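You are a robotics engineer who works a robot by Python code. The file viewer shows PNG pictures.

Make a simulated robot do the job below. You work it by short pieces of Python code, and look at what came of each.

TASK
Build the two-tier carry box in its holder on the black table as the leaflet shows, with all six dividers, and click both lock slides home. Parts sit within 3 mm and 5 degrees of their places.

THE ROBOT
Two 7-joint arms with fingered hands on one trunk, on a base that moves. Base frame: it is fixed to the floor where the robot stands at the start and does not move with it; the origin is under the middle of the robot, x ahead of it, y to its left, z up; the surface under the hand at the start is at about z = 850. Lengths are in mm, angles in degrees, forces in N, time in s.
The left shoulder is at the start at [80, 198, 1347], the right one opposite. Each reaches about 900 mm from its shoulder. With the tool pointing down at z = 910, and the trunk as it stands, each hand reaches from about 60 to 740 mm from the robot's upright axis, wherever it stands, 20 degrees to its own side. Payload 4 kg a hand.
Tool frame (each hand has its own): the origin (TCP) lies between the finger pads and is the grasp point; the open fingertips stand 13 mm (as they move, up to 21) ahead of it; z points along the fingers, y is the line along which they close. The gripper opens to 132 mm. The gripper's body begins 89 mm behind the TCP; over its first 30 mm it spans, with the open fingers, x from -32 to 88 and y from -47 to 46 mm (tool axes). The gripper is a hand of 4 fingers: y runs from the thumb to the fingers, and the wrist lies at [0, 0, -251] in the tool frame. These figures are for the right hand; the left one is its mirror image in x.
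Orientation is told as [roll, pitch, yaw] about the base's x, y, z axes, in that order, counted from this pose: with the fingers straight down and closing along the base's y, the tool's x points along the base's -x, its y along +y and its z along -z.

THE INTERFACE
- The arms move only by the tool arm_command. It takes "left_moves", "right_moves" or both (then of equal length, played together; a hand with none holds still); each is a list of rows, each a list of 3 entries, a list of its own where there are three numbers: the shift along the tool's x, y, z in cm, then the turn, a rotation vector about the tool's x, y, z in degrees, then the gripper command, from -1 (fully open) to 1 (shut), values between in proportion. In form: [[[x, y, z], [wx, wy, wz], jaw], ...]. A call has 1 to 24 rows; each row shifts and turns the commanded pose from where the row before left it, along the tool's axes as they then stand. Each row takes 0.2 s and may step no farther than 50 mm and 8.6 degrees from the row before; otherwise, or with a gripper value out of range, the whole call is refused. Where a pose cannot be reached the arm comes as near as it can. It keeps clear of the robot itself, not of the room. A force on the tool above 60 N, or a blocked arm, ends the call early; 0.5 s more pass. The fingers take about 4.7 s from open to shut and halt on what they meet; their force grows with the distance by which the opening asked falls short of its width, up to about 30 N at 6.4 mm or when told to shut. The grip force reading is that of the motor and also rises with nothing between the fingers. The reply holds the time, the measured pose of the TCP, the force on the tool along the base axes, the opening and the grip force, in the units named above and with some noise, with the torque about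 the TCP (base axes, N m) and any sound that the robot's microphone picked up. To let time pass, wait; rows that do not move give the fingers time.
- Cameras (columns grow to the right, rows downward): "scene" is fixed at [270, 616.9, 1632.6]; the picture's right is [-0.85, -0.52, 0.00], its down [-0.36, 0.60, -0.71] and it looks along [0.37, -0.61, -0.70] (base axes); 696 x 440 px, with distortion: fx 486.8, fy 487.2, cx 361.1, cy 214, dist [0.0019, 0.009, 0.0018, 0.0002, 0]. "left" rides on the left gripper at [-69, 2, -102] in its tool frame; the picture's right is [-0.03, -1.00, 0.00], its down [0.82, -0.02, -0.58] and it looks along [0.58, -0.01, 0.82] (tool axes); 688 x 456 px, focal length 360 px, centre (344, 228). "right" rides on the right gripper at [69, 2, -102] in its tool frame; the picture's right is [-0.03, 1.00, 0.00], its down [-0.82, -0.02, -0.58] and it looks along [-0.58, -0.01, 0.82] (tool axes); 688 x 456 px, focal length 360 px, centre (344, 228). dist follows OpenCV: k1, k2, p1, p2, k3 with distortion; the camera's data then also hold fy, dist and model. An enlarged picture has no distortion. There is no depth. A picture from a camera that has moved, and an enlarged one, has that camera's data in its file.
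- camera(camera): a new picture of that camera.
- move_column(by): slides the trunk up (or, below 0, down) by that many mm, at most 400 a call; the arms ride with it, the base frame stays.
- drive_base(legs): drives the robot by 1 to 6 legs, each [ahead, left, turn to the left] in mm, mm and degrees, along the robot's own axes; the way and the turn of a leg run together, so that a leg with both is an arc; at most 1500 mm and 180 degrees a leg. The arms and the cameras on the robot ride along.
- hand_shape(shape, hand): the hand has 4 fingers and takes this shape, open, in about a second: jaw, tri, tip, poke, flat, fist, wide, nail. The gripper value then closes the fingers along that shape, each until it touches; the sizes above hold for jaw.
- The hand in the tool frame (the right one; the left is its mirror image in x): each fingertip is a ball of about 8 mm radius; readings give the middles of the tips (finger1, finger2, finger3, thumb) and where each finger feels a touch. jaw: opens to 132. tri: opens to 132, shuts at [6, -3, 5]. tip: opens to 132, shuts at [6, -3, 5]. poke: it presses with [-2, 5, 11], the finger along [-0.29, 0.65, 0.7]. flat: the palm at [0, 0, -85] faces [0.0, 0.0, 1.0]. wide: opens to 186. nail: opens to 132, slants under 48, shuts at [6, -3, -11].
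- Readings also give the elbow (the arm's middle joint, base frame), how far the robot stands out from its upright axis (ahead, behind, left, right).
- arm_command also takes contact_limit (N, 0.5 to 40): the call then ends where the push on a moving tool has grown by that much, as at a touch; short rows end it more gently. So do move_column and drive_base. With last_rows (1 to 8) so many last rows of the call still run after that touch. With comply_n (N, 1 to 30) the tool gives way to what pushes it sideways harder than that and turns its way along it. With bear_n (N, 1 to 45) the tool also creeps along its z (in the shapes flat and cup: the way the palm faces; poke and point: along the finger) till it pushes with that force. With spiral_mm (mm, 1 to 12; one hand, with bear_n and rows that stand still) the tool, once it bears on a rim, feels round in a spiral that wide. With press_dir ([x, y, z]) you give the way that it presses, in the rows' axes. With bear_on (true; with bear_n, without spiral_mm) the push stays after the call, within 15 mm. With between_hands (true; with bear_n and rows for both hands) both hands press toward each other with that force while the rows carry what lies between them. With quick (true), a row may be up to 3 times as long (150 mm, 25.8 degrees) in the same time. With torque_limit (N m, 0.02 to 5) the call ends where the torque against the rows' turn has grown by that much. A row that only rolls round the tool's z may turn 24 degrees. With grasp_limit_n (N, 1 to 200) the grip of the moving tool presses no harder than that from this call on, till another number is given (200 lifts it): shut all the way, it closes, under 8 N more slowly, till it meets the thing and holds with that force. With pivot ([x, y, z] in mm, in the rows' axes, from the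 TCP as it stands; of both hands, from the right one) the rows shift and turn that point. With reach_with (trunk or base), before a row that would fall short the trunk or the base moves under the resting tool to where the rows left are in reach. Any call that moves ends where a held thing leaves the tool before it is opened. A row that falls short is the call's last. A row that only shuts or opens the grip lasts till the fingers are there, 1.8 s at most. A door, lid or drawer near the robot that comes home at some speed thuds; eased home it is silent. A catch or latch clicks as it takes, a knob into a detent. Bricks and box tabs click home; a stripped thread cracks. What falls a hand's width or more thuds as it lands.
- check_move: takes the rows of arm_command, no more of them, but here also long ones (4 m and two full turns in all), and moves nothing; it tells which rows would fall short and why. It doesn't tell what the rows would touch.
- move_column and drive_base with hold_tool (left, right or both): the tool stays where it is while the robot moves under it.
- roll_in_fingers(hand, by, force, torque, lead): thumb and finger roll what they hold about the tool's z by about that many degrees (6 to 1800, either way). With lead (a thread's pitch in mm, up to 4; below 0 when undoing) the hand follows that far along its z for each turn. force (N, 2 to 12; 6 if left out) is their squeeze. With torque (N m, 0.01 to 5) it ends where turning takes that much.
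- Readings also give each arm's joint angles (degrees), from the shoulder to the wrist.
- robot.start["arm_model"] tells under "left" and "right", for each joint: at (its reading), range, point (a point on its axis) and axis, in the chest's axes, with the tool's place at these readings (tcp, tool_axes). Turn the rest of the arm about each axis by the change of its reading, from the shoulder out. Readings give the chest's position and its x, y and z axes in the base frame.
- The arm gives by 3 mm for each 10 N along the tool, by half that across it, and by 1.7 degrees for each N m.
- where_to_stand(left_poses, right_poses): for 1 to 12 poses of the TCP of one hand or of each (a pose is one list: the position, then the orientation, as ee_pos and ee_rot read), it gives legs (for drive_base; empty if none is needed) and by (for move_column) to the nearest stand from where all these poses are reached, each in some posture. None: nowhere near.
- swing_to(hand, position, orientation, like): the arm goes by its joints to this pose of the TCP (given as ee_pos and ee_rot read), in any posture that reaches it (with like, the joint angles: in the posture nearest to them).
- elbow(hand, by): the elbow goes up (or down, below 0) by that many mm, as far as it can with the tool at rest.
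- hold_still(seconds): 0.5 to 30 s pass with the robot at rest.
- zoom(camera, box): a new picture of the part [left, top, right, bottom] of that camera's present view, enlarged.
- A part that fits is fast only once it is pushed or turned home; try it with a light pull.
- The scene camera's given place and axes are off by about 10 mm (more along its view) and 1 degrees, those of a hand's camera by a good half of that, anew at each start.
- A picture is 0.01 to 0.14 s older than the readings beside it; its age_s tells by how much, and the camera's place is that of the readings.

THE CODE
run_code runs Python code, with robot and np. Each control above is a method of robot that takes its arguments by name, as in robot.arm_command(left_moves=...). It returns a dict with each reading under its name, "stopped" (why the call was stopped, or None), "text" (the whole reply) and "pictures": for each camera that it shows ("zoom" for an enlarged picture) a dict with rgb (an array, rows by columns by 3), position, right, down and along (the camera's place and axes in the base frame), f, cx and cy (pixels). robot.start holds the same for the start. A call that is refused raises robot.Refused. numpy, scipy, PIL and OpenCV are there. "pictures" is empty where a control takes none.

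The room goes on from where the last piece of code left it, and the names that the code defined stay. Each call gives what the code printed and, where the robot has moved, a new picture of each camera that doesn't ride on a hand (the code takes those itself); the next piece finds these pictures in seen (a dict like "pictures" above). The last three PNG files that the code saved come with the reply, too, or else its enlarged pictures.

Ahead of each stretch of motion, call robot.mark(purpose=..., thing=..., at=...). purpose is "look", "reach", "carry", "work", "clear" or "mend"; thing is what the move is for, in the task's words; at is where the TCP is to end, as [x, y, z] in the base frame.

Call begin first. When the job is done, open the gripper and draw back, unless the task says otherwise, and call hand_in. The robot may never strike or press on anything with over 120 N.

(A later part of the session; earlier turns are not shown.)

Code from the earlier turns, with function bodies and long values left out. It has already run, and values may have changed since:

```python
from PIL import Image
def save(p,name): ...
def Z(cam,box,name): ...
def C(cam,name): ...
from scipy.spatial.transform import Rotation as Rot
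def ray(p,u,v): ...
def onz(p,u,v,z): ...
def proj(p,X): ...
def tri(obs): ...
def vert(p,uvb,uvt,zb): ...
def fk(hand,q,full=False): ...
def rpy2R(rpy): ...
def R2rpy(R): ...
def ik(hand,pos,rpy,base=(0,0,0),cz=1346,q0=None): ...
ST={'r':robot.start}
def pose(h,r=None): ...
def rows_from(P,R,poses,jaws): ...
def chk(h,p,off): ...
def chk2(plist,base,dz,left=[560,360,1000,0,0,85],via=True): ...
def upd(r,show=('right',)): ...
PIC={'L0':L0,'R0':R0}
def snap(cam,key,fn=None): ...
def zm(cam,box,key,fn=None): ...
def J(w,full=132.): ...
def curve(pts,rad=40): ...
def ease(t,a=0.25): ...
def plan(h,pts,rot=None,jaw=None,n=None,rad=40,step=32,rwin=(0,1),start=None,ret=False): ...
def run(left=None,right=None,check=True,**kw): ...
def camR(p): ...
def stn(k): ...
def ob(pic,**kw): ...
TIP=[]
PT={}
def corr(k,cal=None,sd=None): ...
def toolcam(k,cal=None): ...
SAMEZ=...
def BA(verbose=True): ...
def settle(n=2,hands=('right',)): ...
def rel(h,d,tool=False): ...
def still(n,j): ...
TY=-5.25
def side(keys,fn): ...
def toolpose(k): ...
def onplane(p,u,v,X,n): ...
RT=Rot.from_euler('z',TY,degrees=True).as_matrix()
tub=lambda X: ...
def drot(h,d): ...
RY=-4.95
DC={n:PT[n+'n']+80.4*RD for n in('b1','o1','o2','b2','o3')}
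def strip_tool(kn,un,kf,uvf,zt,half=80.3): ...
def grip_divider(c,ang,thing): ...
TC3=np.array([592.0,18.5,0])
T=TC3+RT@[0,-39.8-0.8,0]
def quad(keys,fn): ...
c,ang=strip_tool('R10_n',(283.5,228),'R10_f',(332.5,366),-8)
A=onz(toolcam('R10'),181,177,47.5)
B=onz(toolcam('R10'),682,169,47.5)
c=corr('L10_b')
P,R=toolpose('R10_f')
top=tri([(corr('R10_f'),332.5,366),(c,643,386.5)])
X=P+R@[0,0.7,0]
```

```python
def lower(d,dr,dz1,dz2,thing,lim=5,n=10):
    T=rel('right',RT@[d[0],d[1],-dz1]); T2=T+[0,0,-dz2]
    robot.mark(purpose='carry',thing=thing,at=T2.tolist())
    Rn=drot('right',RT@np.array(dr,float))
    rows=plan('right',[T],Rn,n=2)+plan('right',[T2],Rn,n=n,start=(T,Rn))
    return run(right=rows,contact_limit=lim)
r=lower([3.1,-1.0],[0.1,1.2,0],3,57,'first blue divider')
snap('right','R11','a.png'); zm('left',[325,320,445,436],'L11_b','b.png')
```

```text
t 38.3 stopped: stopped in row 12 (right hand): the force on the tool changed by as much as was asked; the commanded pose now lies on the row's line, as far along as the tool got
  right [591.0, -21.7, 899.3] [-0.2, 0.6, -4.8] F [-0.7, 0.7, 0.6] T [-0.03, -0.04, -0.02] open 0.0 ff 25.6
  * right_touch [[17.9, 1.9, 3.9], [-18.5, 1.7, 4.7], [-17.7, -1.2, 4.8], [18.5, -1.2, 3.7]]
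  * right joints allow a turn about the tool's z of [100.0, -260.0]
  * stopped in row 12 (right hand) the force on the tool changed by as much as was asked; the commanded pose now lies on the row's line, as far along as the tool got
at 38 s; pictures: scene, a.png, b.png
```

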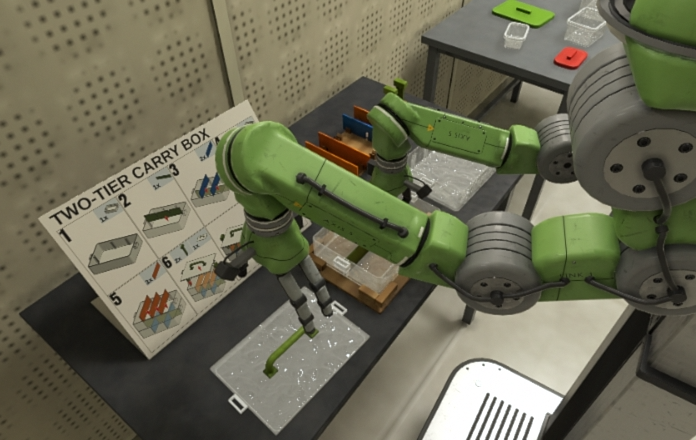

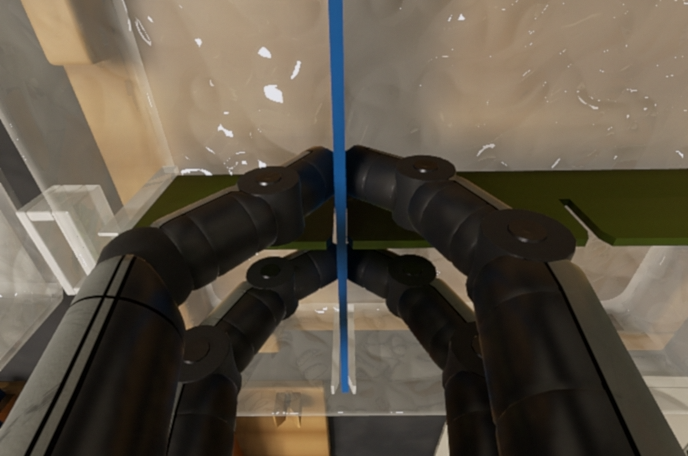

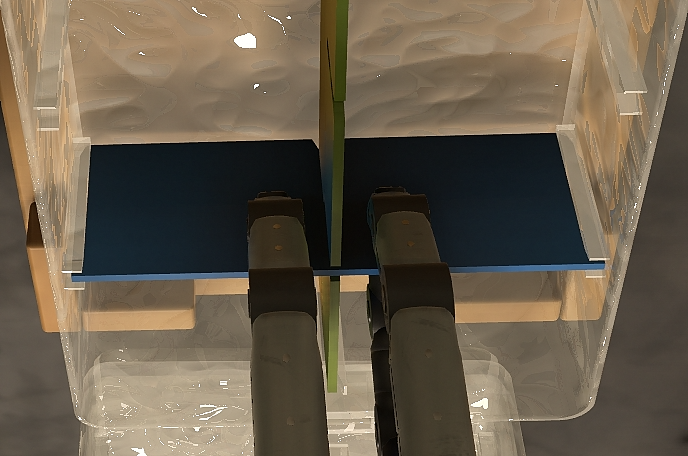

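```python
def auto_strip(k,col):
    im=PIC[k]['rgb'].astype(float); r,g,b=im[...,0],im[...,1],im[...,2]
    m=(b>r*1.6+15) if col=='b' else (r>b*2.6+10)&(r>120)
    return m
def strip_pts(kn,kf,col):
    from scipy import ndimage as ni
    out=[]
    for k in(kn,kf):
        m=auto_strip(k,col); m[:,:150]=0;m[:,500:]=0; l,n=ni.label(m); m=l==1+np.argmax(ni.sum(m,l,range(1,n+1)))
        if k==kn: u=np.where(m[228])[0]; out.append((u.mean(),228))
        else:
            v=np.where(m.sum(1)>15)[0].max(); u=np.where(m[v-4])[0]; out.append((u.mean(),v+0.5))
        print(k,out[-1],len(u))
    return out
def goto_divider(n,prev,thing,key,zc=973):
    T=DC[n].copy()
    robot.mark(purpose='reach',thing=thing,at=[T[0],T[1],898])
    P=pose('right')[0]
    run(right=plan('right',[[P[0],P[1],zc],[T[0],T[1],max(973,zc-20)],[T[0],T[1],928]],[0,0,RY],J(22),n=17,rad=35,rwin=(0.18,0.92)))
    snap('right',key,'a.png'); zm('right',[290,270,404,346],key+'_f');zm('right',[290,0,404,76],key+'_n'); side([key+'_n',key+'_f'],'b.png')
def release(thing,w=22):
    robot.mark(purpose='clear',thing=thing,at=rel('right',[0,0,0]).tolist())
    run(right=still(1,J(w)))
release('first blue divider')
goto_divider('b2','','second blue divider','R12')
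a,b=strip_pts('R12_n','R12_f','b')
c,ang=strip_tool('R12_n',a,'R12_f',b,pose('right')[0][2]-905.3)
print(toolpose('R12')[0])
```

```text
t 39.5 stopped: None
  right [590.5, -22.2, 899.3] [-0.2, 0.7, -4.8] F [0.8, -0.1, -0.1] T [-0.01, 0.0, 0.01] open 23.1 ff 0.2
  * left_mean force [-0.05, 0.03, -0.01]
  * right_mean force [-0.05, 0.17, 1.09]
  * right joints allow a turn about the tool's z of [100.0, -260.0]
t 43.9 stopped: None
  right [798.9, -281.0, 927.3] [0.2, 0.2, -5.2] F [-0.7, 0.1, -0.4] T [0.0, -0.01, 0.01] open 22.5 ff 0.1
  * right joints allow a turn about the tool's z of [120.0, -230.0]
R12_n (np.float64(272.0), 228) 65
R12_f (np.float64(332.0), np.float64(400.5)) 37
divider centre in tool [-4.2  0.1 22. ] angle about tool z -0.27
[ 797.1 -281.3  926. ]
at 44 s; pictures: scene, a.png, b.png
```

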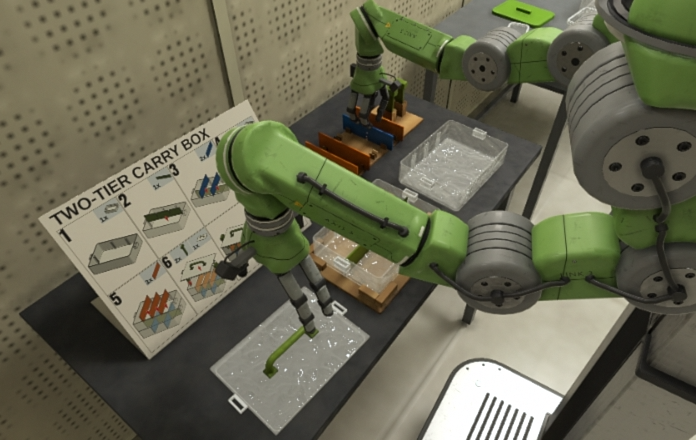

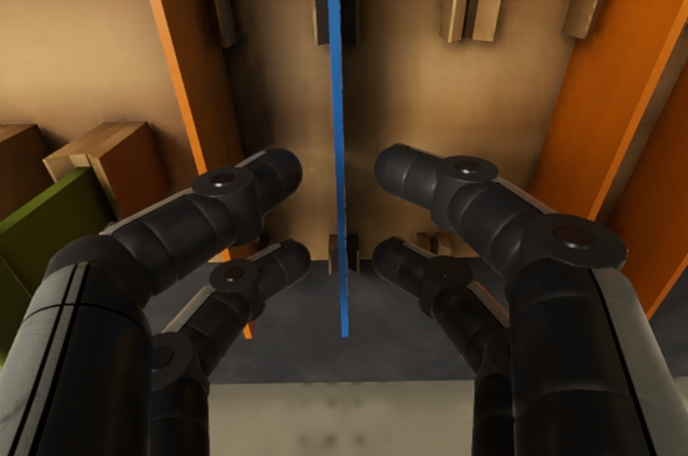

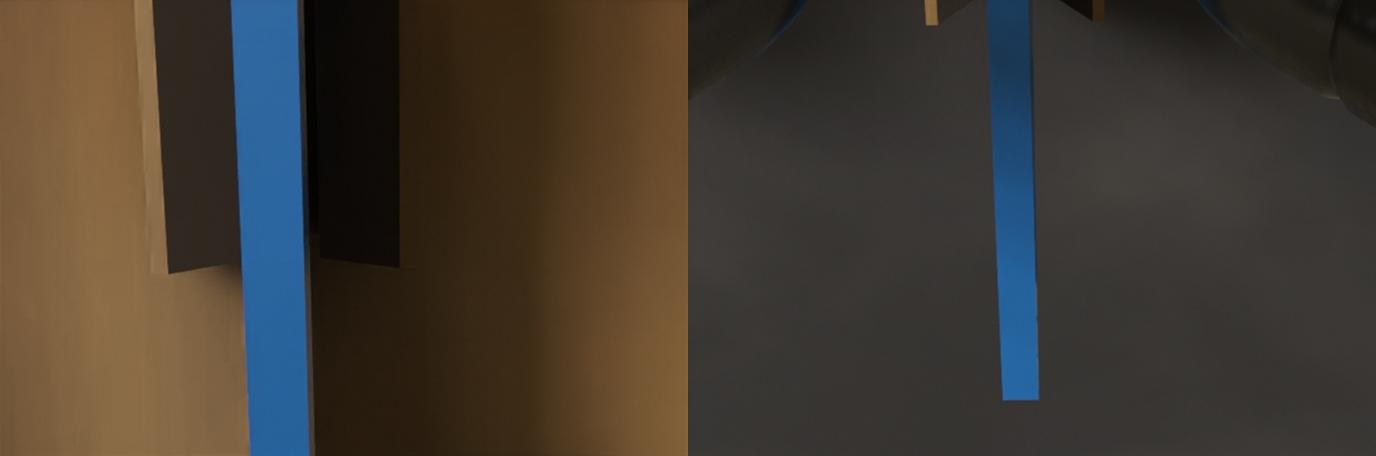

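```python
grip_divider([-3.6,0.1],ang,'second blue divider')
T=TC3+RT@[1.5,39.8-1.2,0]
robot.mark(purpose='carry',thing='second blue divider',at=[T[0],T[1],900])
run(right=plan('right',[rel('right',[0,0,88]),[T[0],T[1],985],[T[0],T[1],959]],[0,0.7,TY+0.4],n=19,rad=25,rwin=(0.25,0.9)))
def look_slots(k,lbox):
    snap('right','R'+k,'a.png'); zm('left',lbox,'L'+k+'_b','b.png')
    zm('right',[290,330,404,406],'R'+k+'_f');zm('right',[290,0,404,76],'R'+k+'_n'); zm('right',[290,245,404,321],'R'+k+'_s'); zm('right',[290,110,404,186],'R'+k+'_m')
    quad(['R'+k+s for s in('_n','_m','_s','_f')],'c.png')
look_slots('13',[315,305,465,425])
```

```text
t 45.9 stopped: None
  right [803.0, -282.5, 897.3] [-0.2, 0.1, -4.7] F [0.8, 1.2, -0.2] T [0.0, -0.02, -0.03] open 7.9 ff 25.0
  * left_mean force [0.45, 0.03, -0.03]
  * right_mean force [-0.59, 0.19, 0.29]
  * right_touch [[18.2, 0.9, 2.3], [-17.3, 0.6, 3.3], [-17.9, -1.5, 1.7], [18.9, -2.6, 2.1]]
  * right joints allow a turn about the tool's z of [120.0, -230.0]
t 50.8 stopped: None
  right [595.7, 57.8, 959.0] [0.3, 0.4, -4.8] F [-1.5, 0.8, -0.1] T [0.02, 0.01, 0.02] open 7.9 ff 24.8
  * right_touch [[17.7, 1.2, 2.9], [-17.8, 1.5, 2.8], [-17.6, -2.0, 1.1], [18.5, -2.4, 2.8]]
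  * right joints allow a turn about the tool's z of [110.0, -260.0]
at 51 s; pictures: scene, a.png, b.png, c.png
```

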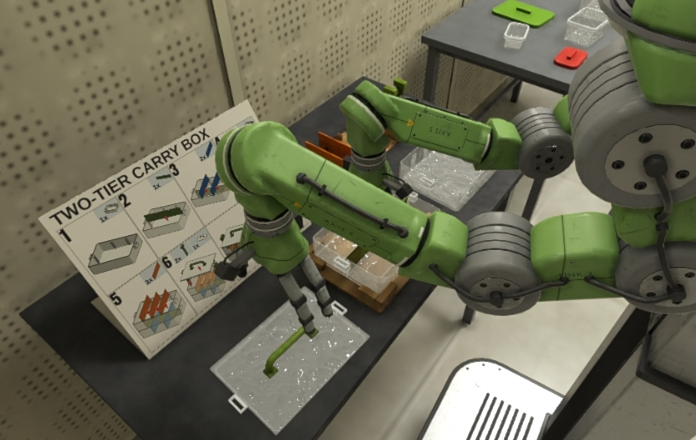

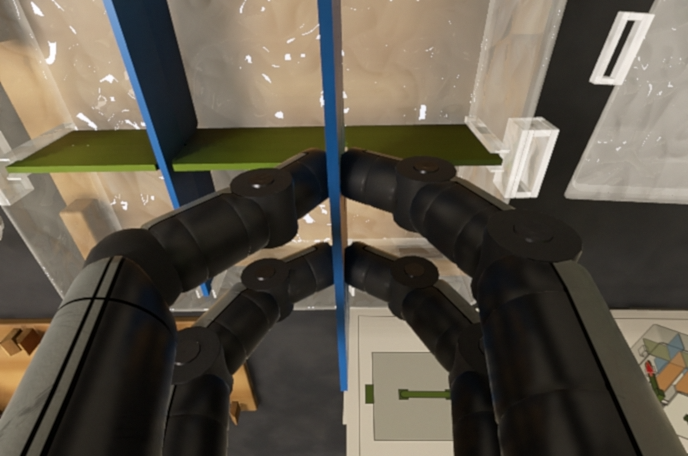

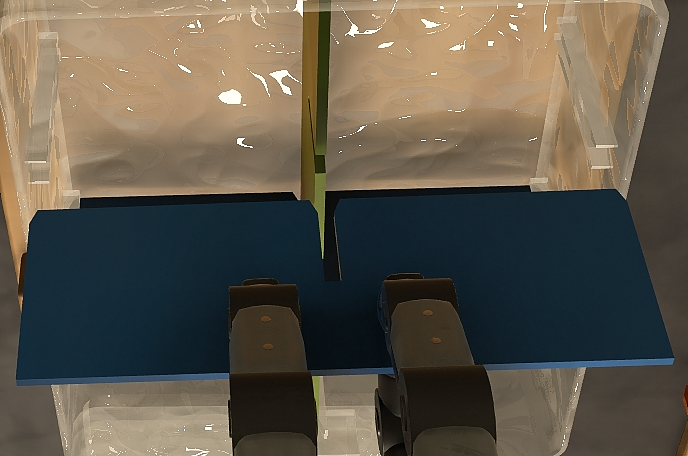

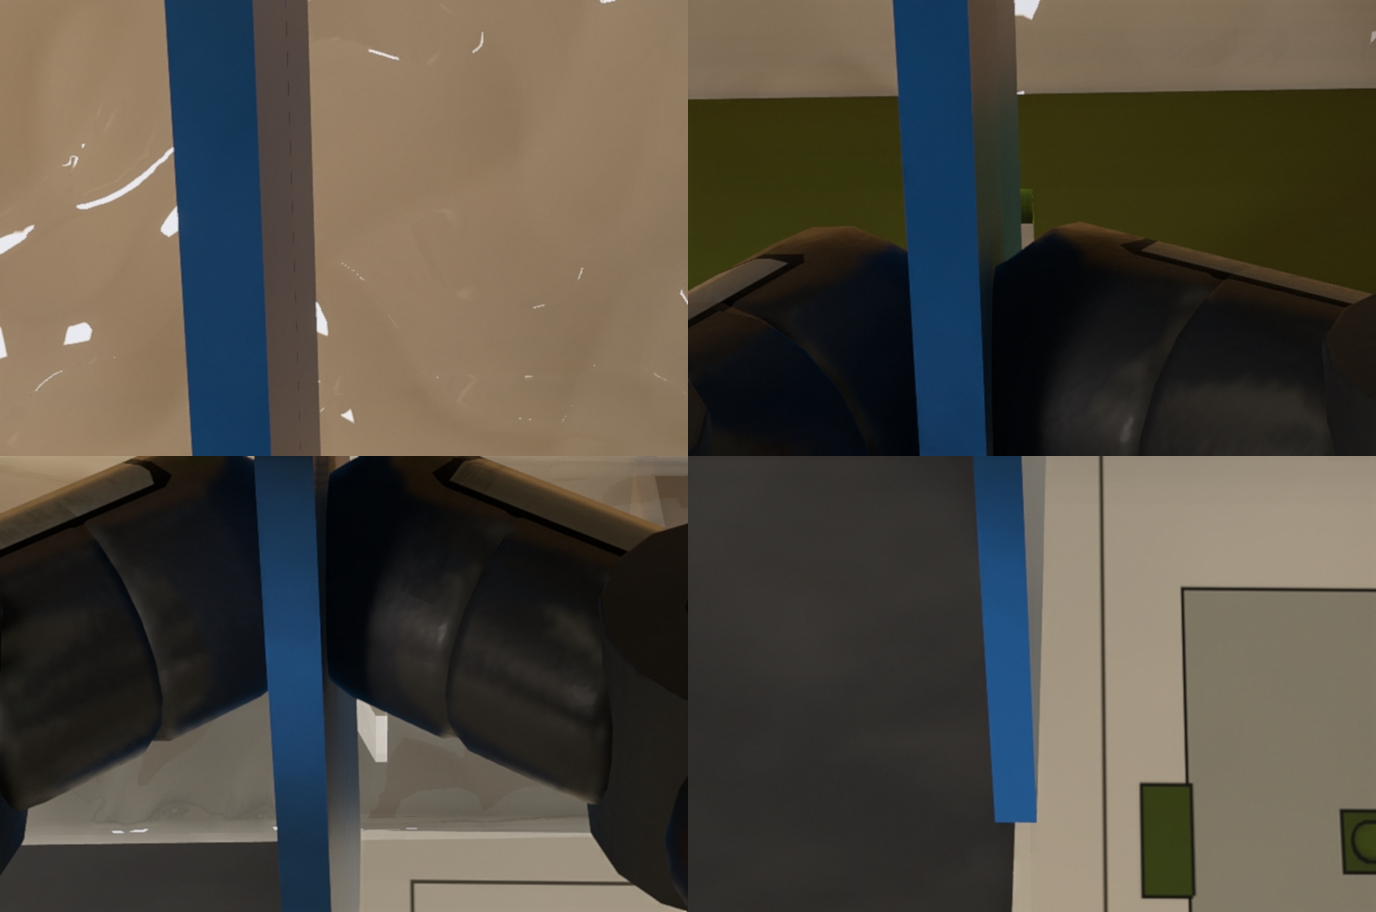

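```python
print(ST['r']['right_fingertips'])
P,R=toolpose('R13_f'); print(P,R2rpy(R),tub(P))
c=corr('L13_b')
top=tri([(corr('R13_f'),327.5,366),(c,674,361)]);print(tub(top[0]),top[1], R.T@(top[0]-P))
tn=onz(toolcam('R13_n'),219.5,228,-8.5);tf=onz(toolcam('R13_f'),327.5,366,-10)
bn=onz(toolcam('R13_n'),314,228,38.5)-[0,1.5,0];bm=onz(toolcam('R13_m'),330,100,38)-[0,1.5,0];bf=onz(toolcam('R13_s'),358,260,37)-[0,1.5,0]
print(tn,tf,bn,bm,bf)
Q=np.array([tn,tf,bn,bm,bf]);co=np.linalg.lstsq(np.c_[np.ones(5),Q[:,0],Q[:,2]],Q[:,1],rcond=None)[0];print('y0 %.2f yaw %.2f tilt %.2f'%(co[0],*np.degrees(co[1:])))
print('slot',onz(toolcam('R13_s'),381,260,51)-[0,4.6,0])
A=onz(toolcam('R13_m'),0,99,98);B=onz(toolcam('R13_m'),688,88,98);print('green bottom',A,B,np.degrees(np.arctan2(*(B-A)[:2])))
print('ribs',[tub(onz(c,*uv,908.3)) for uv in [(47,161),(50,181),(591,146),(590,166)]])
X=P+R@[0,co[0],0];n=R@[-co[1],1,-co[2]]
print([tub(onplane(c,*uv,X,n)) for uv in [(16,382),(674,361),(332,280)]],[tub(onplane(c,*uv,X+1.5*n,n)) for uv in [(36,210),(617,190),(309,200),(340,199)]])
```

```text
[[18.4, 5.4, 2.5], [-18.2, 5.5, 3.3], [-18.3, -7.1, 3.3], [18.2, -6.5, 3.1]]
[595.8  57.1 958.6] [ 0.1  0.4 -4.9] [  0.2  38.8 958.6]
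[ 80.6  39.3 968.4] [0.4059161408695078, 0.4059161408697405] [-80.3  -0.  -10.3]
[57.  -1.4 -8.5] [-80.1   0.1 -10. ] [50.6  0.4 38.5] [20.4  0.7 38. ] [-64.8   1.7  37. ]
y0 -0.44 yaw -0.65 tilt 2.11
slot [-78.8   0.8  51. ]
green bottom [ -0.4 -28.2  98. ] [-0.6 35.1 98. ] -0.18658767307352964
ribs [array([-76.5,  44. , 908.3]), array([-76.5,  34.9, 908.3]), array([ 75.7,  42.5, 908.3]), array([ 76.7,  33.5, 908.3])]
[array([-81. ,  36.7, 967.5]), array([ 80.7,  39.4, 968.8]), array([ -0.2,  38.9, 944.2])] [array([-79.1,  40. , 921.1]), array([ 79. ,  42.6, 922.7]), array([ -4.2,  41.2, 921.7]), array([  4.3,  41.4, 921.8])]
at 51 s; pictures: none, as the robot has not moved
```

```python
r=lower([0.6,1.3],[-2.2,0.3,-0.85],6,58,'second blue divider')
snap('right','R14','a.png'); zm('left',[315,275,465,395],'L14_b','b.png')
```

```text
t 54.4 stopped: stopped in row 12 (right hand): the force on the tool changed by as much as was asked; the commanded pose now lies on the row's line, as far along as the tool got
  right [596.3, 58.5, 899.3] [-2.0, 0.6, -5.7] F [-0.8, 0.2, 0.7] T [-0.02, -0.02, 0.01] open 7.9 ff 25.4
  * right_touch [[18.4, 1.3, 3.2], [-18.5, 1.5, 2.8], [-18.6, -2.1, 2.6], [19.0, -1.0, 2.4]]
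  * right joints allow a turn about the tool's z of [90.0, -270.0]
  * stopped in row 12 (right hand) the force on the tool changed by as much as was asked; the commanded pose now lies on the row's line, as far along as the tool got
at 54 s; pictures: scene, a.png, b.png
```

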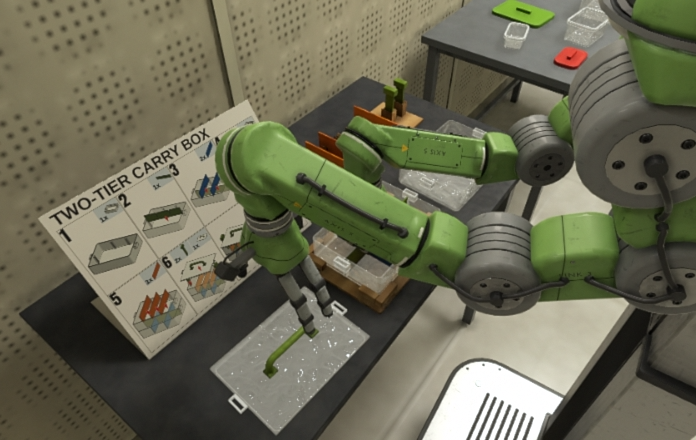

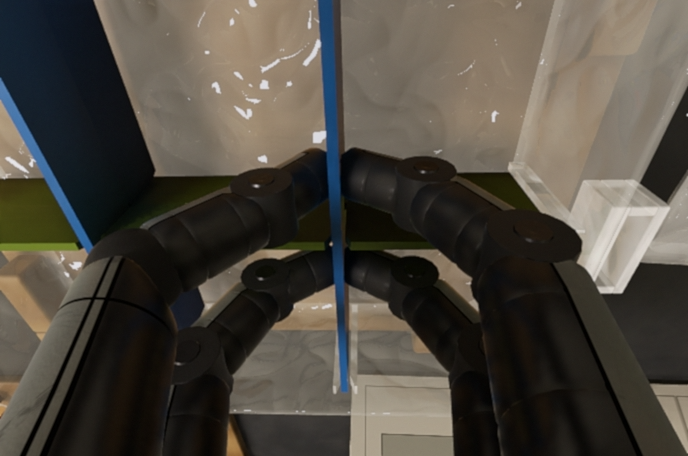

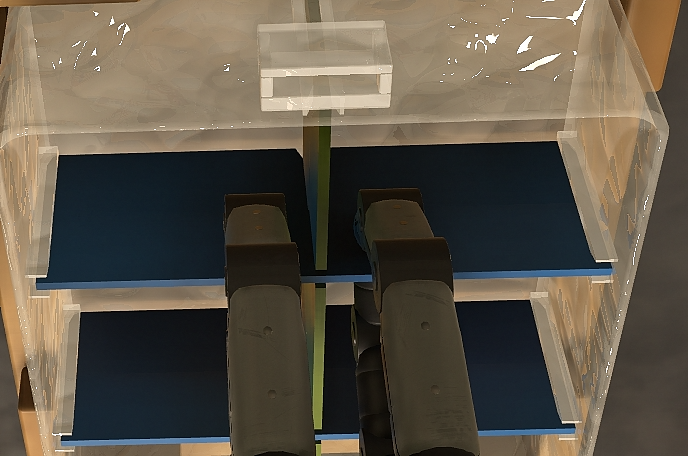

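```python
side(['R2_c','R2_d'],'a.png')
zm('scene',[395,112,515,200],'S_up3','b.png'); save(PIC['S_up2'],'c.png')
```

```text
at 54 s; pictures: a.png, b.png, c.png
```

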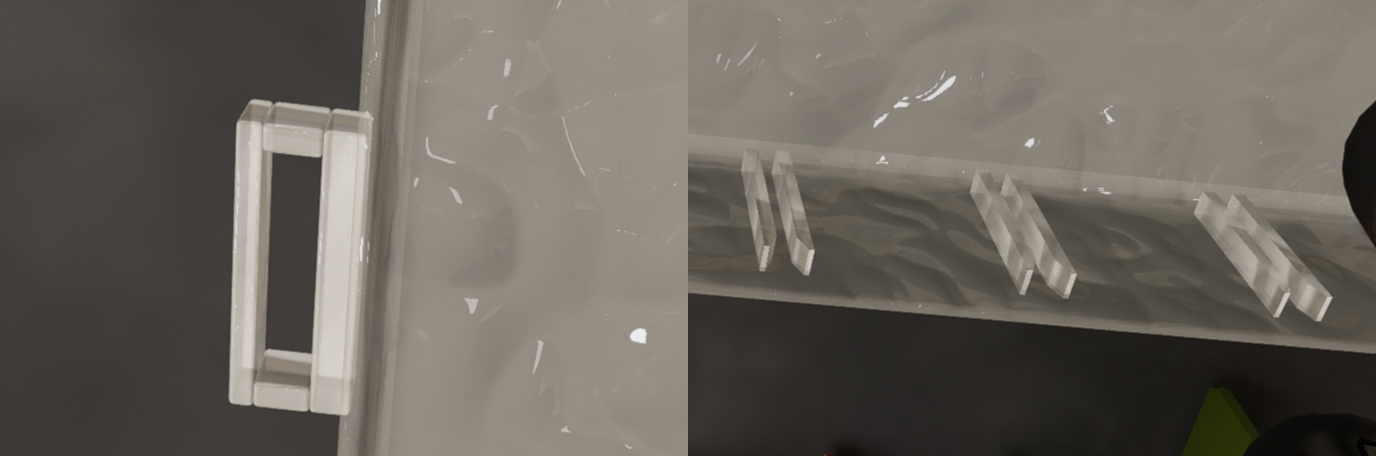

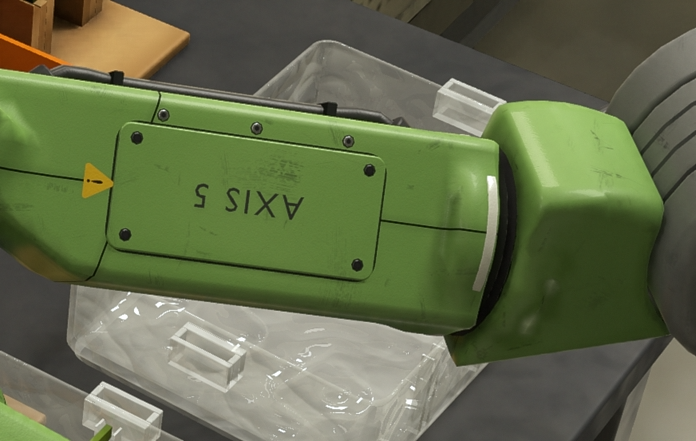

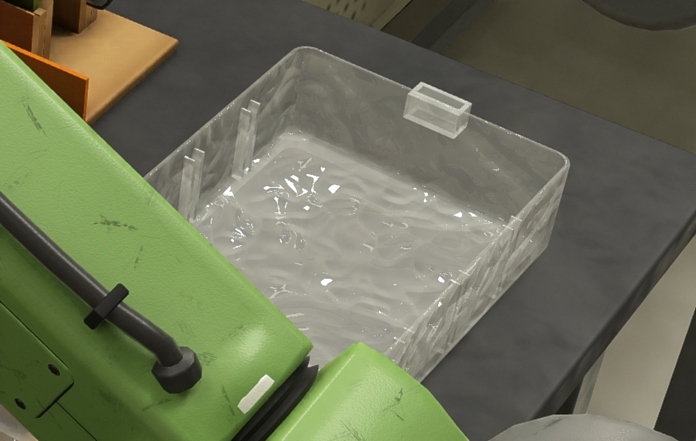

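```python
ob('R2_d',**dict(zip('u1 u2 u3 u4 u5 u6'.split(),[(75,269),(119,274),(335,293),(378,297),(588,317),(630,320)])))
ob('R0_a',**dict(zip('u1 u2 u3 u4 u5 u6'.split(),[(246,346),(262,347),(349,351),(365,352),(448,357),(464,358)])))
ob('R2_c',urB=(237,120),urA=(228,402)); ob('R0_a',urA=(122,267)); ob('L4_b',ulB=(266,392),ulA=(380,390))
SAMEZ+= ['u1 u2 u3 u4 u5 u6'.split(),['urA','urB']]
BA(False)
for n in 'u1 u2 u3 u4 u5 u6 urA urB'.split(): print(n,PT[n])
d=PT['u6']-PT['u1']; UY=-np.degrees(np.arctan2(d[0],d[1])); RU=Rot.from_euler('z',UY,degrees=True).as_matrix()
UC=(PT['u3']+PT['u4'])/2-RU@[82.3,0,0]; print(UY,UC); UC[2]=0
up=lambda X:RU.T@(X-UC)
print([up(PT[n]) for n in 'u1 u2 u3 u4 u5 u6 urA urB'.split()])
print('left loop',[up(onplane(corr('L4_b'),*uv,UC+RU@[0,127.8,0],RU[:,1])) for uv in[(266,392),(380,390)]])
for z in (906,908,910): print(z,[up(onz(corr(k),u,v,z)) for k,u,v in[('R2_d',0,294),('R2_d',688,353),('R0_a',160,358),('R0_a',470,375),('R0_a',200,24),('R0_a',530,50),('R0_a',170,60)]])
print('lower rim',[tub(onplane(corr('R10_s'),*uv,TC3+RT@[84.5,0,0],RT[:,0])) for uv in[(20,421),(680,409)]])
```

```text
resid l2 L4_a [-4.6  0.9]
cost 37.39463032090377 rb 7.822715822280771
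R [-0.07  0.38 -0.2   0.31 -2.74  4.62] +- [0.12 0.26 0.2  0.6  0.41 1.48]
L [ 0.13  0.32  0.16 -2.94 -1.77 -1.16] +- [0.1  0.18 0.18 1.11 1.18 1.52]
S [ 0.  0. -0.  0. -0.  0.] +- [ 1.  1.  1. 12. 12. 12.]
u1 [ 629.7 -351.3  905.2]
u2 [ 631.1 -342.1  905.2]
u3 [ 636.6 -295.6  905.2]
u4 [ 637.8 -286.3  905.2]
u5 [ 643.8 -240.   905.2]
u6 [ 644.8 -230.7  905.2]
urA [ 555.1 -411.5  909.9]
urB [ 523.6 -407.5  909.9]
-7.120426380058526 [ 555.6 -280.8  905.2]
[array([ 82.3, -60.8, 905.2]), array([ 82.5, -51.5, 905.2]), array([ 82.3,  -4.7, 905.2]), array([ 82.3,   4.7, 905.2]), array([ 82.5,  51.4, 905.2]), array([ 82.3,  60.7, 905.2]), array([  15.7, -129.8,  909.9]), array([ -16. , -129.7,  909.9])]
left loop [array([-18.3, 127.8, 910.1]), array([ 13.7, 127.8, 909.9])]
906 [array([ 89.5, -75.8, 906. ]), array([ 88.7,  76.4, 906. ]), array([  97.2, -105.5,  906. ]), array([ 98. ,  70.3, 906. ]), array([-112.5, -110.6,  906. ]), array([-114. ,    6.4,  906. ]), array([ -96.8, -119.4,  906. ])]
908 [array([ 88.3, -76.1, 908. ]), array([ 87.5,  74.8, 908. ]), array([  93.7, -105.8,  908. ]), array([ 94.5,  68. , 908. ]), array([-113.6, -110.9,  908. ]), array([-115.1,    4.9,  908. ]), array([ -98.1, -119.5,  908. ])]
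910 [array([ 87.1, -76.4, 910. ]), array([ 86.3,  73.3, 910. ]), array([  90.2, -106. ,  910. ]), array([ 91. ,  65.7, 910. ]), array([-114.8, -111.1,  910. ]), array([-116.2,    3.3,  910. ]), array([ -99.4, -119.6,  910. ])]
lower rim [array([ 84.5, -68.2, 917.6]), array([ 84.5,  -6.8, 916.7])]
at 54 s; pictures: none, as the robot has not moved
```

```python
ex=np.array([1.,0,0])
for k,uvs in [('R0',[(60,187),(615,178),(660,254)]),('R9',[(222,181),(467,168),(575,238)]),('R10',[(267,179),(425,167),(530,235)])]:
    print(k,[onplane(toolcam(k),*uv,[28,0,0],ex) for uv in uvs])
print([onplane(toolcam('L0'),*uv,[-28,0,0],ex) for uv in[(85,174),(48,244),(600,186)]])
P=pose('right')[0]
for yaw in(83,-97):
    rows=plan('right',[[P[0],P[1],965],[555,-281.8,965],[555,-281.8,890]],[0,0,yaw],n=22,rad=35,rwin=(0.15,0.85))
    print(robot.check_move(right_moves=rows)['text'])
    rp=[(np.array(p,float),rpy2R([0,0,y])) for p,y in [([P[0],P[1],965],-5),([555,-281.8,965],yaw),([555,-281.8,890],yaw),([555,-281.8,985],yaw),([592,18.5,985],yaw+2),([592,18.5,950],yaw+2)]]
    print(robot.check_move(right_moves=rows_from(*pose('right'),rp,[0]*6))['text'])
```

```text
R0 [array([ 28. , -65.9, -20.6]), array([ 28. ,  65.6, -21.1]), array([ 28. ,  56.2, -48.9])]
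R9 [array([ 28. , -27.6, -19.1]), array([ 28. ,  32.8, -14.5]), array([ 28. ,  44.2, -44. ])]
R10 [array([ 28. , -16.8, -18.4]), array([ 28. ,  22.4, -13.5]), array([ 28. ,  36.5, -42.8])]
[array([-28. ,  69.4, -19. ]), array([-28. ,  59.7, -47.8]), array([-28. , -62.8, -19.6])]
every row is in reach
right fingertips at the last pose, as now bent (base frame): [[548.0, -300.0, 887.0], [552.0, -264.0, 888.0], [565.0, -266.0, 887.0], [561.0, -302.0, 887.0]]
every row is in reach
right fingertips at the last pose, as now bent (base frame): [[585.0, 0.0, 947.0], [589.0, 36.0, 948.0], [601.0, 35.0, 947.0], [598.0, -2.0, 947.0]]
every row is in reach
right fingertips at the last pose, as now bent (base frame): [[564.0, -266.0, 887.0], [560.0, -301.0, 888.0], [547.0, -300.0, 887.0], [552.0, -263.0, 887.0]]
every row is in reach
right fingertips at the last pose, as now bent (base frame): [[600.0, 35.0, 947.0], [597.0, -1.0, 948.0], [584.0, 0.0, 947.0], [588.0, 37.0, 947.0]]
at 54 s; pictures: scene
```

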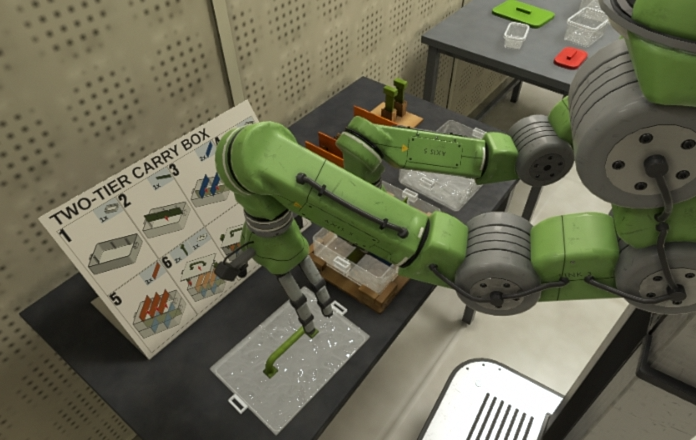

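```python
UC=np.array([555.0,-281.8,0]);UY=-7.0;RU=Rot.from_euler('z',UY,degrees=True).as_matrix()
for xl,xr in((46,46),(46,-46),(-46,46)):
    seq={}
    for h,x,y in(('left',xl,113.2),('right',xr,-113.2)):
        P,R=pose(h); G=UC+RU@[x,y,0]; D=TC3+RT@[x,y,0]
        first=([P[0],P[1],970],R) if h=='right' else (P,R)
        second=(G+[0,0,970],rpy2R([0,0,UY])) if h=='right' else ([600,100,1010],rpy2R([0,0,40]))
        seq[h]=[(np.array(p,float),r) for p,r in [first,second,(G+[0,0,970],rpy2R([0,0,UY])),(G+[0,0,903],rpy2R([0,0,UY])),(G+[0,0,995],rpy2R([0,0,UY])),(D+[0,0,995],rpy2R([0,0,TY])),(D+[0,0,960],rpy2R([0,0,TY]))]]
    print(xl,xr,robot.check_move(**{h+'_moves':rows_from(*pose(h),seq[h],[0.6]*7) for h in seq})['text'])
```

```text
46 46 every row is in reach
left fingertips at the last pose, as now bent (base frame): [[673.0, 199.0, 955.0], [637.0, 202.0, 955.0], [623.0, 55.0, 955.0], [659.0, 51.0, 955.0]]
right fingertips at the last pose, as now bent (base frame): [[611.0, -92.0, 957.0], [647.0, -95.0, 958.0], [646.0, -108.0, 957.0], [609.0, -105.0, 957.0]]
46 -46 right hand would fall short: row 6 (row 6: the arm would meet the robot's body; short by 156.0 mm and 1.0 degrees; another posture of the arm reaches the last pose; with reach_with the robot looks for a place from which the rows are in reach)
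left fingertips at the last pose, as now bent (base frame): [[673.0, 199.0, 955.0], [637.0, 202.0, 955.0], [623.0, 55.0, 955.0], [659.0, 51.0, 955.0]]
right fingertips at the last pose, as now bent (base frame): [[520.0, -83.0, 958.0], [555.0, -87.0, 958.0], [554.0, -99.0, 957.0], [517.0, -96.0, 958.0]]
-46 46 every row is in reach
left fingertips at the last pose, as now bent (base frame): [[581.0, 207.0, 955.0], [545.0, 210.0, 955.0], [532.0, 63.0, 955.0], [567.0, 60.0, 955.0]]
right fingertips at the last pose, as now bent (base frame): [[611.0, -92.0, 957.0], [647.0, -95.0, 958.0], [646.0, -108.0, 957.0], [609.0, -105.0, 957.0]]
at 54 s; pictures: scene
```

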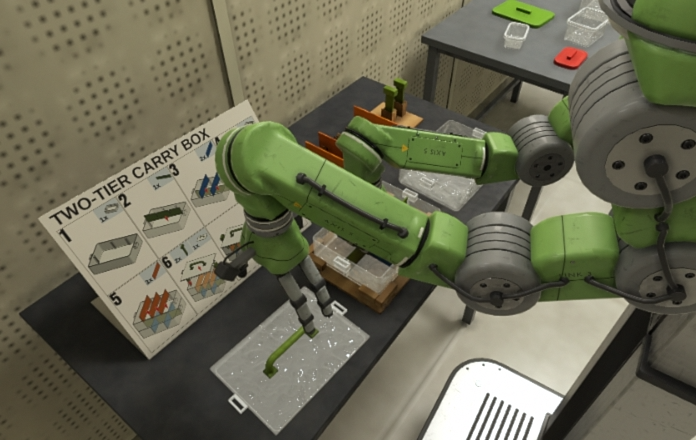

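```python
release('second blue divider')
GL=UC+RU@[-47,113.2,0];GR=UC+RU@[47,-113.2,0]; print(GL,GR)
robot.mark(purpose='reach',thing='upper tray',at=[GR[0],GR[1],904])
P=pose('right')[0]
rr=plan('right',[[P[0],P[1],972],GR+[0,0,972],GR+[0,0,938]],[0,0,UY],J(24),n=22,rad=30,rwin=(0.18,0.9))+still(2,J(24))
ll=still(2,J(24))+plan('left',[[565,0,1000],GL+[0,0,975],GL+[0,0,938]],[0,0,UY],J(24),n=22,rad=[150,30],rwin=(0.0,0.85))
run(left=ll,right=rr)
snap('left','L15','a.png');snap('right','R15','b.png')
```

```text
t 55.9 stopped: None
  right [596.4, 58.5, 898.8] [-2.0, 0.7, -5.8] F [-0.7, 0.3, 1.0] T [0.01, -0.03, -0.01] open 21.6 ff 0.0
  * left_mean force [0.01, -0.16, -0.02]
  * right_mean force [-0.41, 0.03, 0.76]
  * right joints allow a turn about the tool's z of [90.0, -270.0]
[ 522.1 -163.7    0. ] [ 587.9 -399.9    0. ]
t 61.5 stopped: None
  left [522.8, -164.5, 937.5] [0.0, 0.2, -7.0] F [0.4, 0.7, 0.5] T [-0.02, 0.01, 0.01] open 24.8 ff 0.1
  right [589.0, -401.9, 938.1] [-0.2, 0.3, -6.9] F [0.3, -0.4, -1.0] T [0.03, 0.02, 0.01] open 23.4 ff 0.1
  * left joints allow a turn about the tool's z of [90.0, -270.0]
  * right joints allow a turn about the tool's z of [170.0, -200.0]
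at 62 s; pictures: scene, a.png, b.png
```

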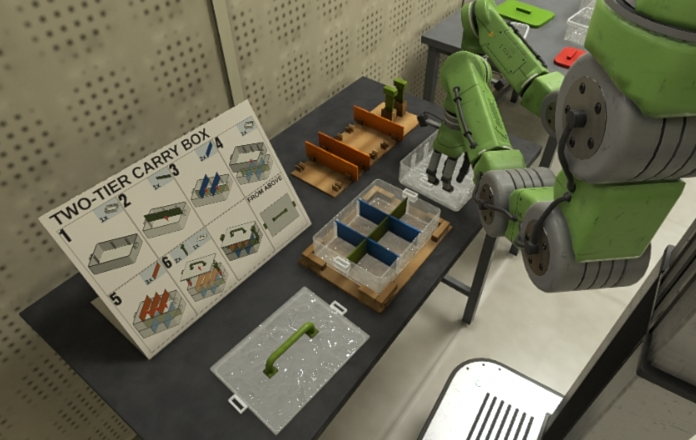

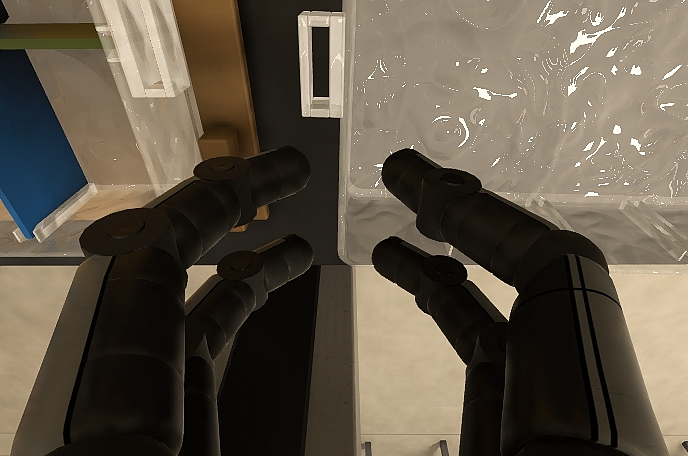

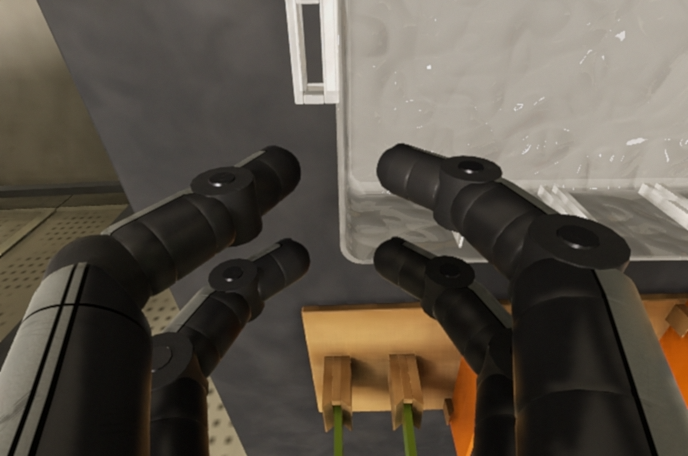

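```python
zm('left',[260,80,440,200],'L15_a');zm('left',[260,190,440,310],'L15_b');zm('right',[260,80,440,200],'R15_a');zm('right',[260,190,440,310],'R15_b')
quad(['L15_a','R15_a','L15_b','R15_b'],'a.png')
zm('scene',[300,172,455,305],'S_low2','b.png')
zm('right',[290,330,470,456],'R15_c','c.png')
zm('left',[60,0,230,113],'L15_c')
print(ST['r']['left_fingertips'],ST['r']['right_fingertips'])
```

```text
[[-17.4, 19.0, 5.6], [18.0, 19.0, 5.3], [18.1, -19.0, 4.3], [-18.1, -20.5, 5.1]] [[18.0, 19.8, 4.5], [-17.6, 19.7, 4.1], [-18.0, -20.6, 6.0], [19.1, -20.7, 5.1]]
at 62 s; pictures: a.png, b.png, c.png
```

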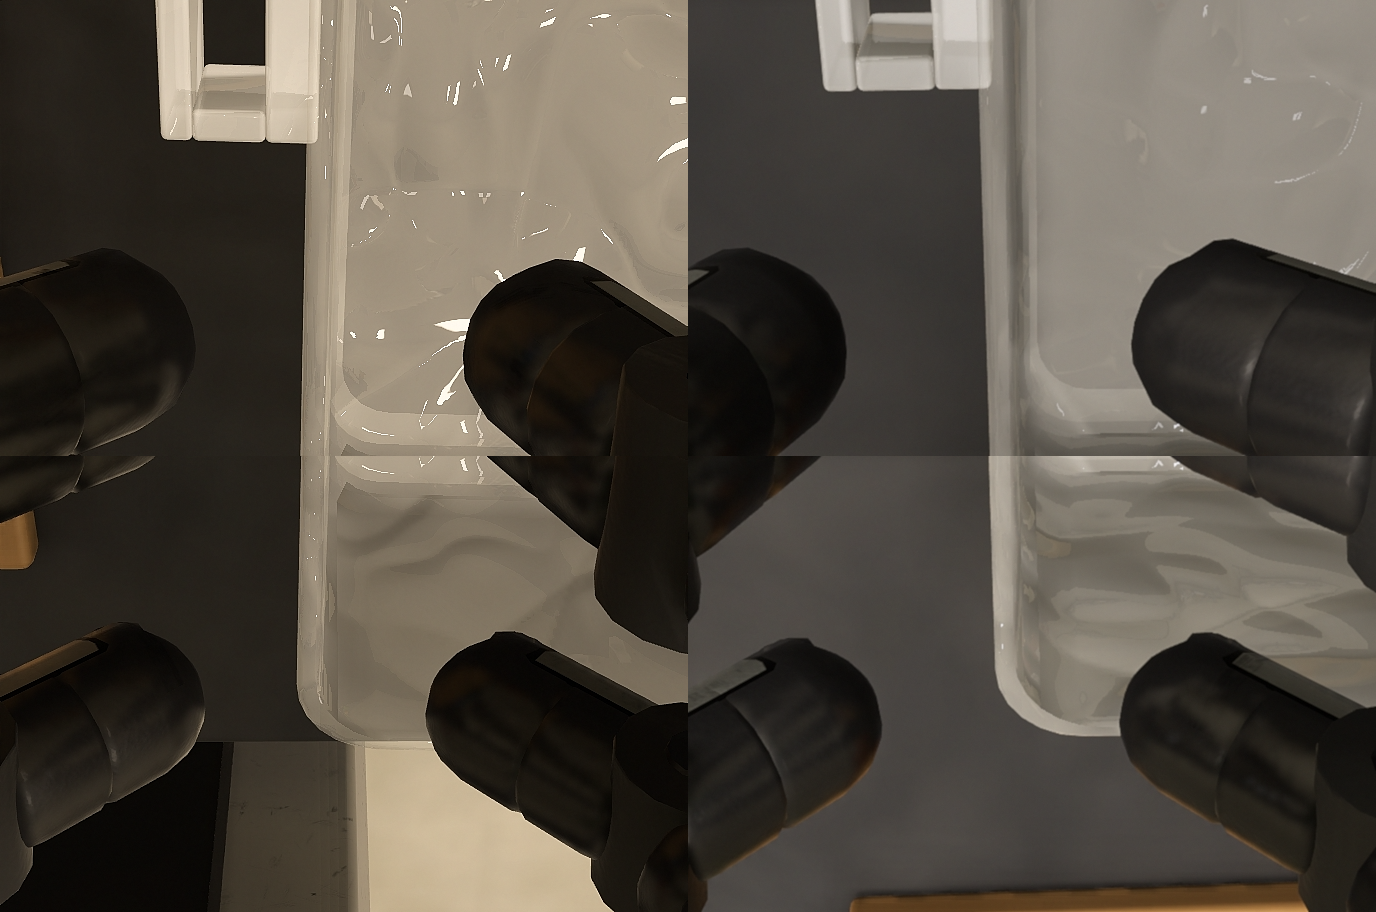

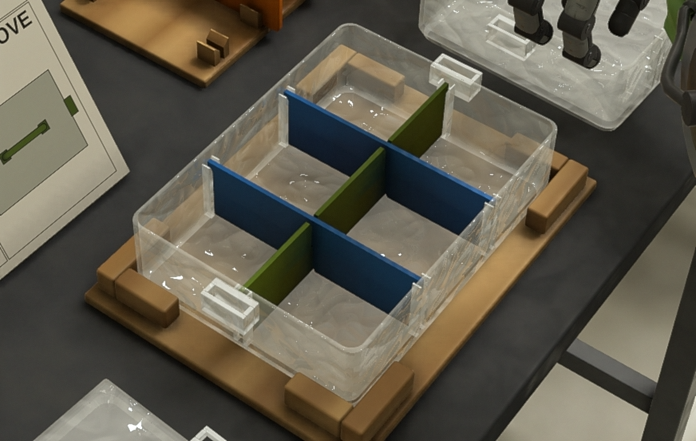

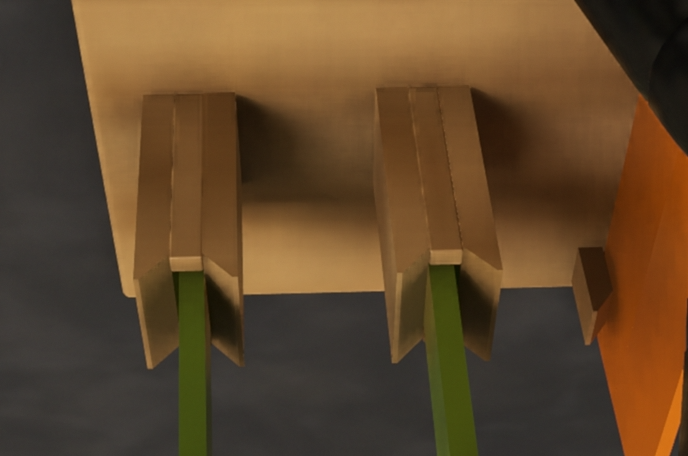

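```python
ft=ST['r']['left_fingertips']
for pic,c,pts in [('L15_a',ft[0],[(155,268),(180,295),(193,325),(195,350),(183,385),(160,410)]),('L15_a',ft[3],[(505,275),(478,303),(465,335),(464,365),(474,398)]),
  ('L15_b',ft[1],[(180,193),(198,220),(204,250),(199,275),(180,303)]),('L15_b',ft[2],[(455,197),(435,222),(426,252),(431,282),(450,308)])]:
    for uv in pts: TIP.append((pic,np.array(c),*uv))
ob('L15_a',ulB=(162,139)); ob('R15_a',urA=(135,91))
BA(False)
for k,uvs in [('L15_a',[(306,160),(301,450)]),('L15_b',[(298,220),(400,290)]),('R15_a',[(292,100),(301,450)]),('R15_b',[(307,205),(400,280)])]:
    print(k,[onz(toolcam(k),*uv,24.3) for uv in uvs])
print(onz(toolcam('L15_a'),162,139,27.7),onz(toolcam('R15_a'),135,91,28.2))
print(PT['ulB'],PT['urA'],up(PT['ulB']),up(PT['urA']))
for k in('L15','R15'): P,R=toolpose(k);print(P,R2rpy(R),up(P))
```

```text
resid l2 L4_a [-5.   1.1]
  resid lidB L2_e [0.7 3.1]
cost 47.85621095823801 rb 7.735735701792301
R [-0.08  0.07 -0.11  0.95 -2.75  2.74] +- [0.12 0.22 0.15 0.53 0.39 1.  ]
L [ 0.1  -0.07  0.22  0.95 -0.99 -2.66] +- [0.09 0.13 0.15 0.37 0.35 1.11]
S [ 0. -0. -0.  0. -0.  0.] +- [ 1.  1.  1. 12. 12. 12.]
L15_a [array([-27.9,   1.8,  24.3]), array([ 3.8,  1.9, 24.3])]
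L15_b [array([29.7,  1.9, 24.3]), array([ 40.5, -10.8,  24.3])]
R15_a [array([32.9, -0.4, 24.3]), array([-3. , -0.7, 24.3])]
R15_b [array([-25.7,  -0.7,  24.3]), array([-37.2,  10. ,  24.3])]
[-28.5  15.7  27.7] [ 32.9 -14.7  28.2]
[ 553.  -153.   911.5] [ 553.9 -412.3  910.9] [-17.7 127.6 911.5] [  14.8 -129.6  910.9]
[ 522.4 -164.9  937.8] [-0.1  0.3 -6.9] [-46.6 112.1 937.8]
[ 588.7 -401.7  938.5] [-0.1  0.3 -7. ] [  48.  -114.9  938.5]
at 62 s; pictures: none, as the robot has not moved
```

```python
TL=rel('left',[1.8,0.9,0],True);TL[2]=904.5;TR=rel('right',[1.3,0.3,0],True);TR[2]=904.5
robot.mark(purpose='reach',thing='upper tray',at=TR.tolist())
r=run(left=plan('left',[TL],[0,0,-7],J(18),n=5),right=plan('right',[TR],[0,0,-7],J(18),n=5),contact_limit=6)
assert r['stopped'] is None
r=run(left=still(2,1),right=still(2,1),grasp_limit_n=25)
print(r['left_fingertips'],r['right_fingertips'])
snap('left','L16','a.png');snap('right','R16','b.png')
```

```text
t 63.5 stopped: None
  left [521.0, -162.3, 904.7] [0.0, 0.2, -7.0] F [0.2, -1.2, -0.1] T [-0.02, -0.01, -0.02] open 17.7 ff 0.1
  right [590.6, -401.1, 907.1] [0.3, 0.0, -6.8] F [-0.3, -0.5, 0.1] T [-0.02, -0.01, 0.0] open 17.8 ff 0.1
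  * left joints allow a turn about the tool's z of [90.0, -260.0]
  * right joints allow a turn about the tool's z of [160.0, -200.0]
t 65.1 stopped: None
  left [520.9, -162.2, 904.5] [0.0, 0.2, -7.1] F [0.0, -0.2, -0.9] T [-0.01, -0.01, -0.07] open 0.0 ff 24.8
  right [588.9, -401.1, 904.7] [0.3, 0.1, -6.8] F [-0.4, -1.1, -0.3] T [-0.01, 0.03, 0.04] open 0.0 ff 25.3
  * left_mean force [-0.17, 0.04, 0.33]
  * left_touch [[-18.4, 2.4, 5.1], [17.8, 2.1, 5.2], [18.1, -1.8, 3.7], [-17.9, -0.6, 6.2]]
  * right_mean force [-0.04, -0.39, 0.01]
  * right_touch [[18.0, 3.0, 3.9], [-18.2, 3.2, 4.3], [-18.2, -0.1, 4.7], [18.3, -0.4, 3.9]]
  * left joints allow a turn about the tool's z of [90.0, -260.0]
  * right joints allow a turn about the tool's z of [160.0, -200.0]
[[-18.0, 7.0, 5.5], [18.2, 6.4, 4.5], [18.6, -5.6, 3.8], [-18.6, -4.9, 5.7]] [[18.2, 7.2, 3.7], [-17.8, 6.5, 3.9], [-18.5, -5.7, 5.7], [18.8, -5.0, 4.6]]
at 65 s; pictures: scene, a.png, b.png
```

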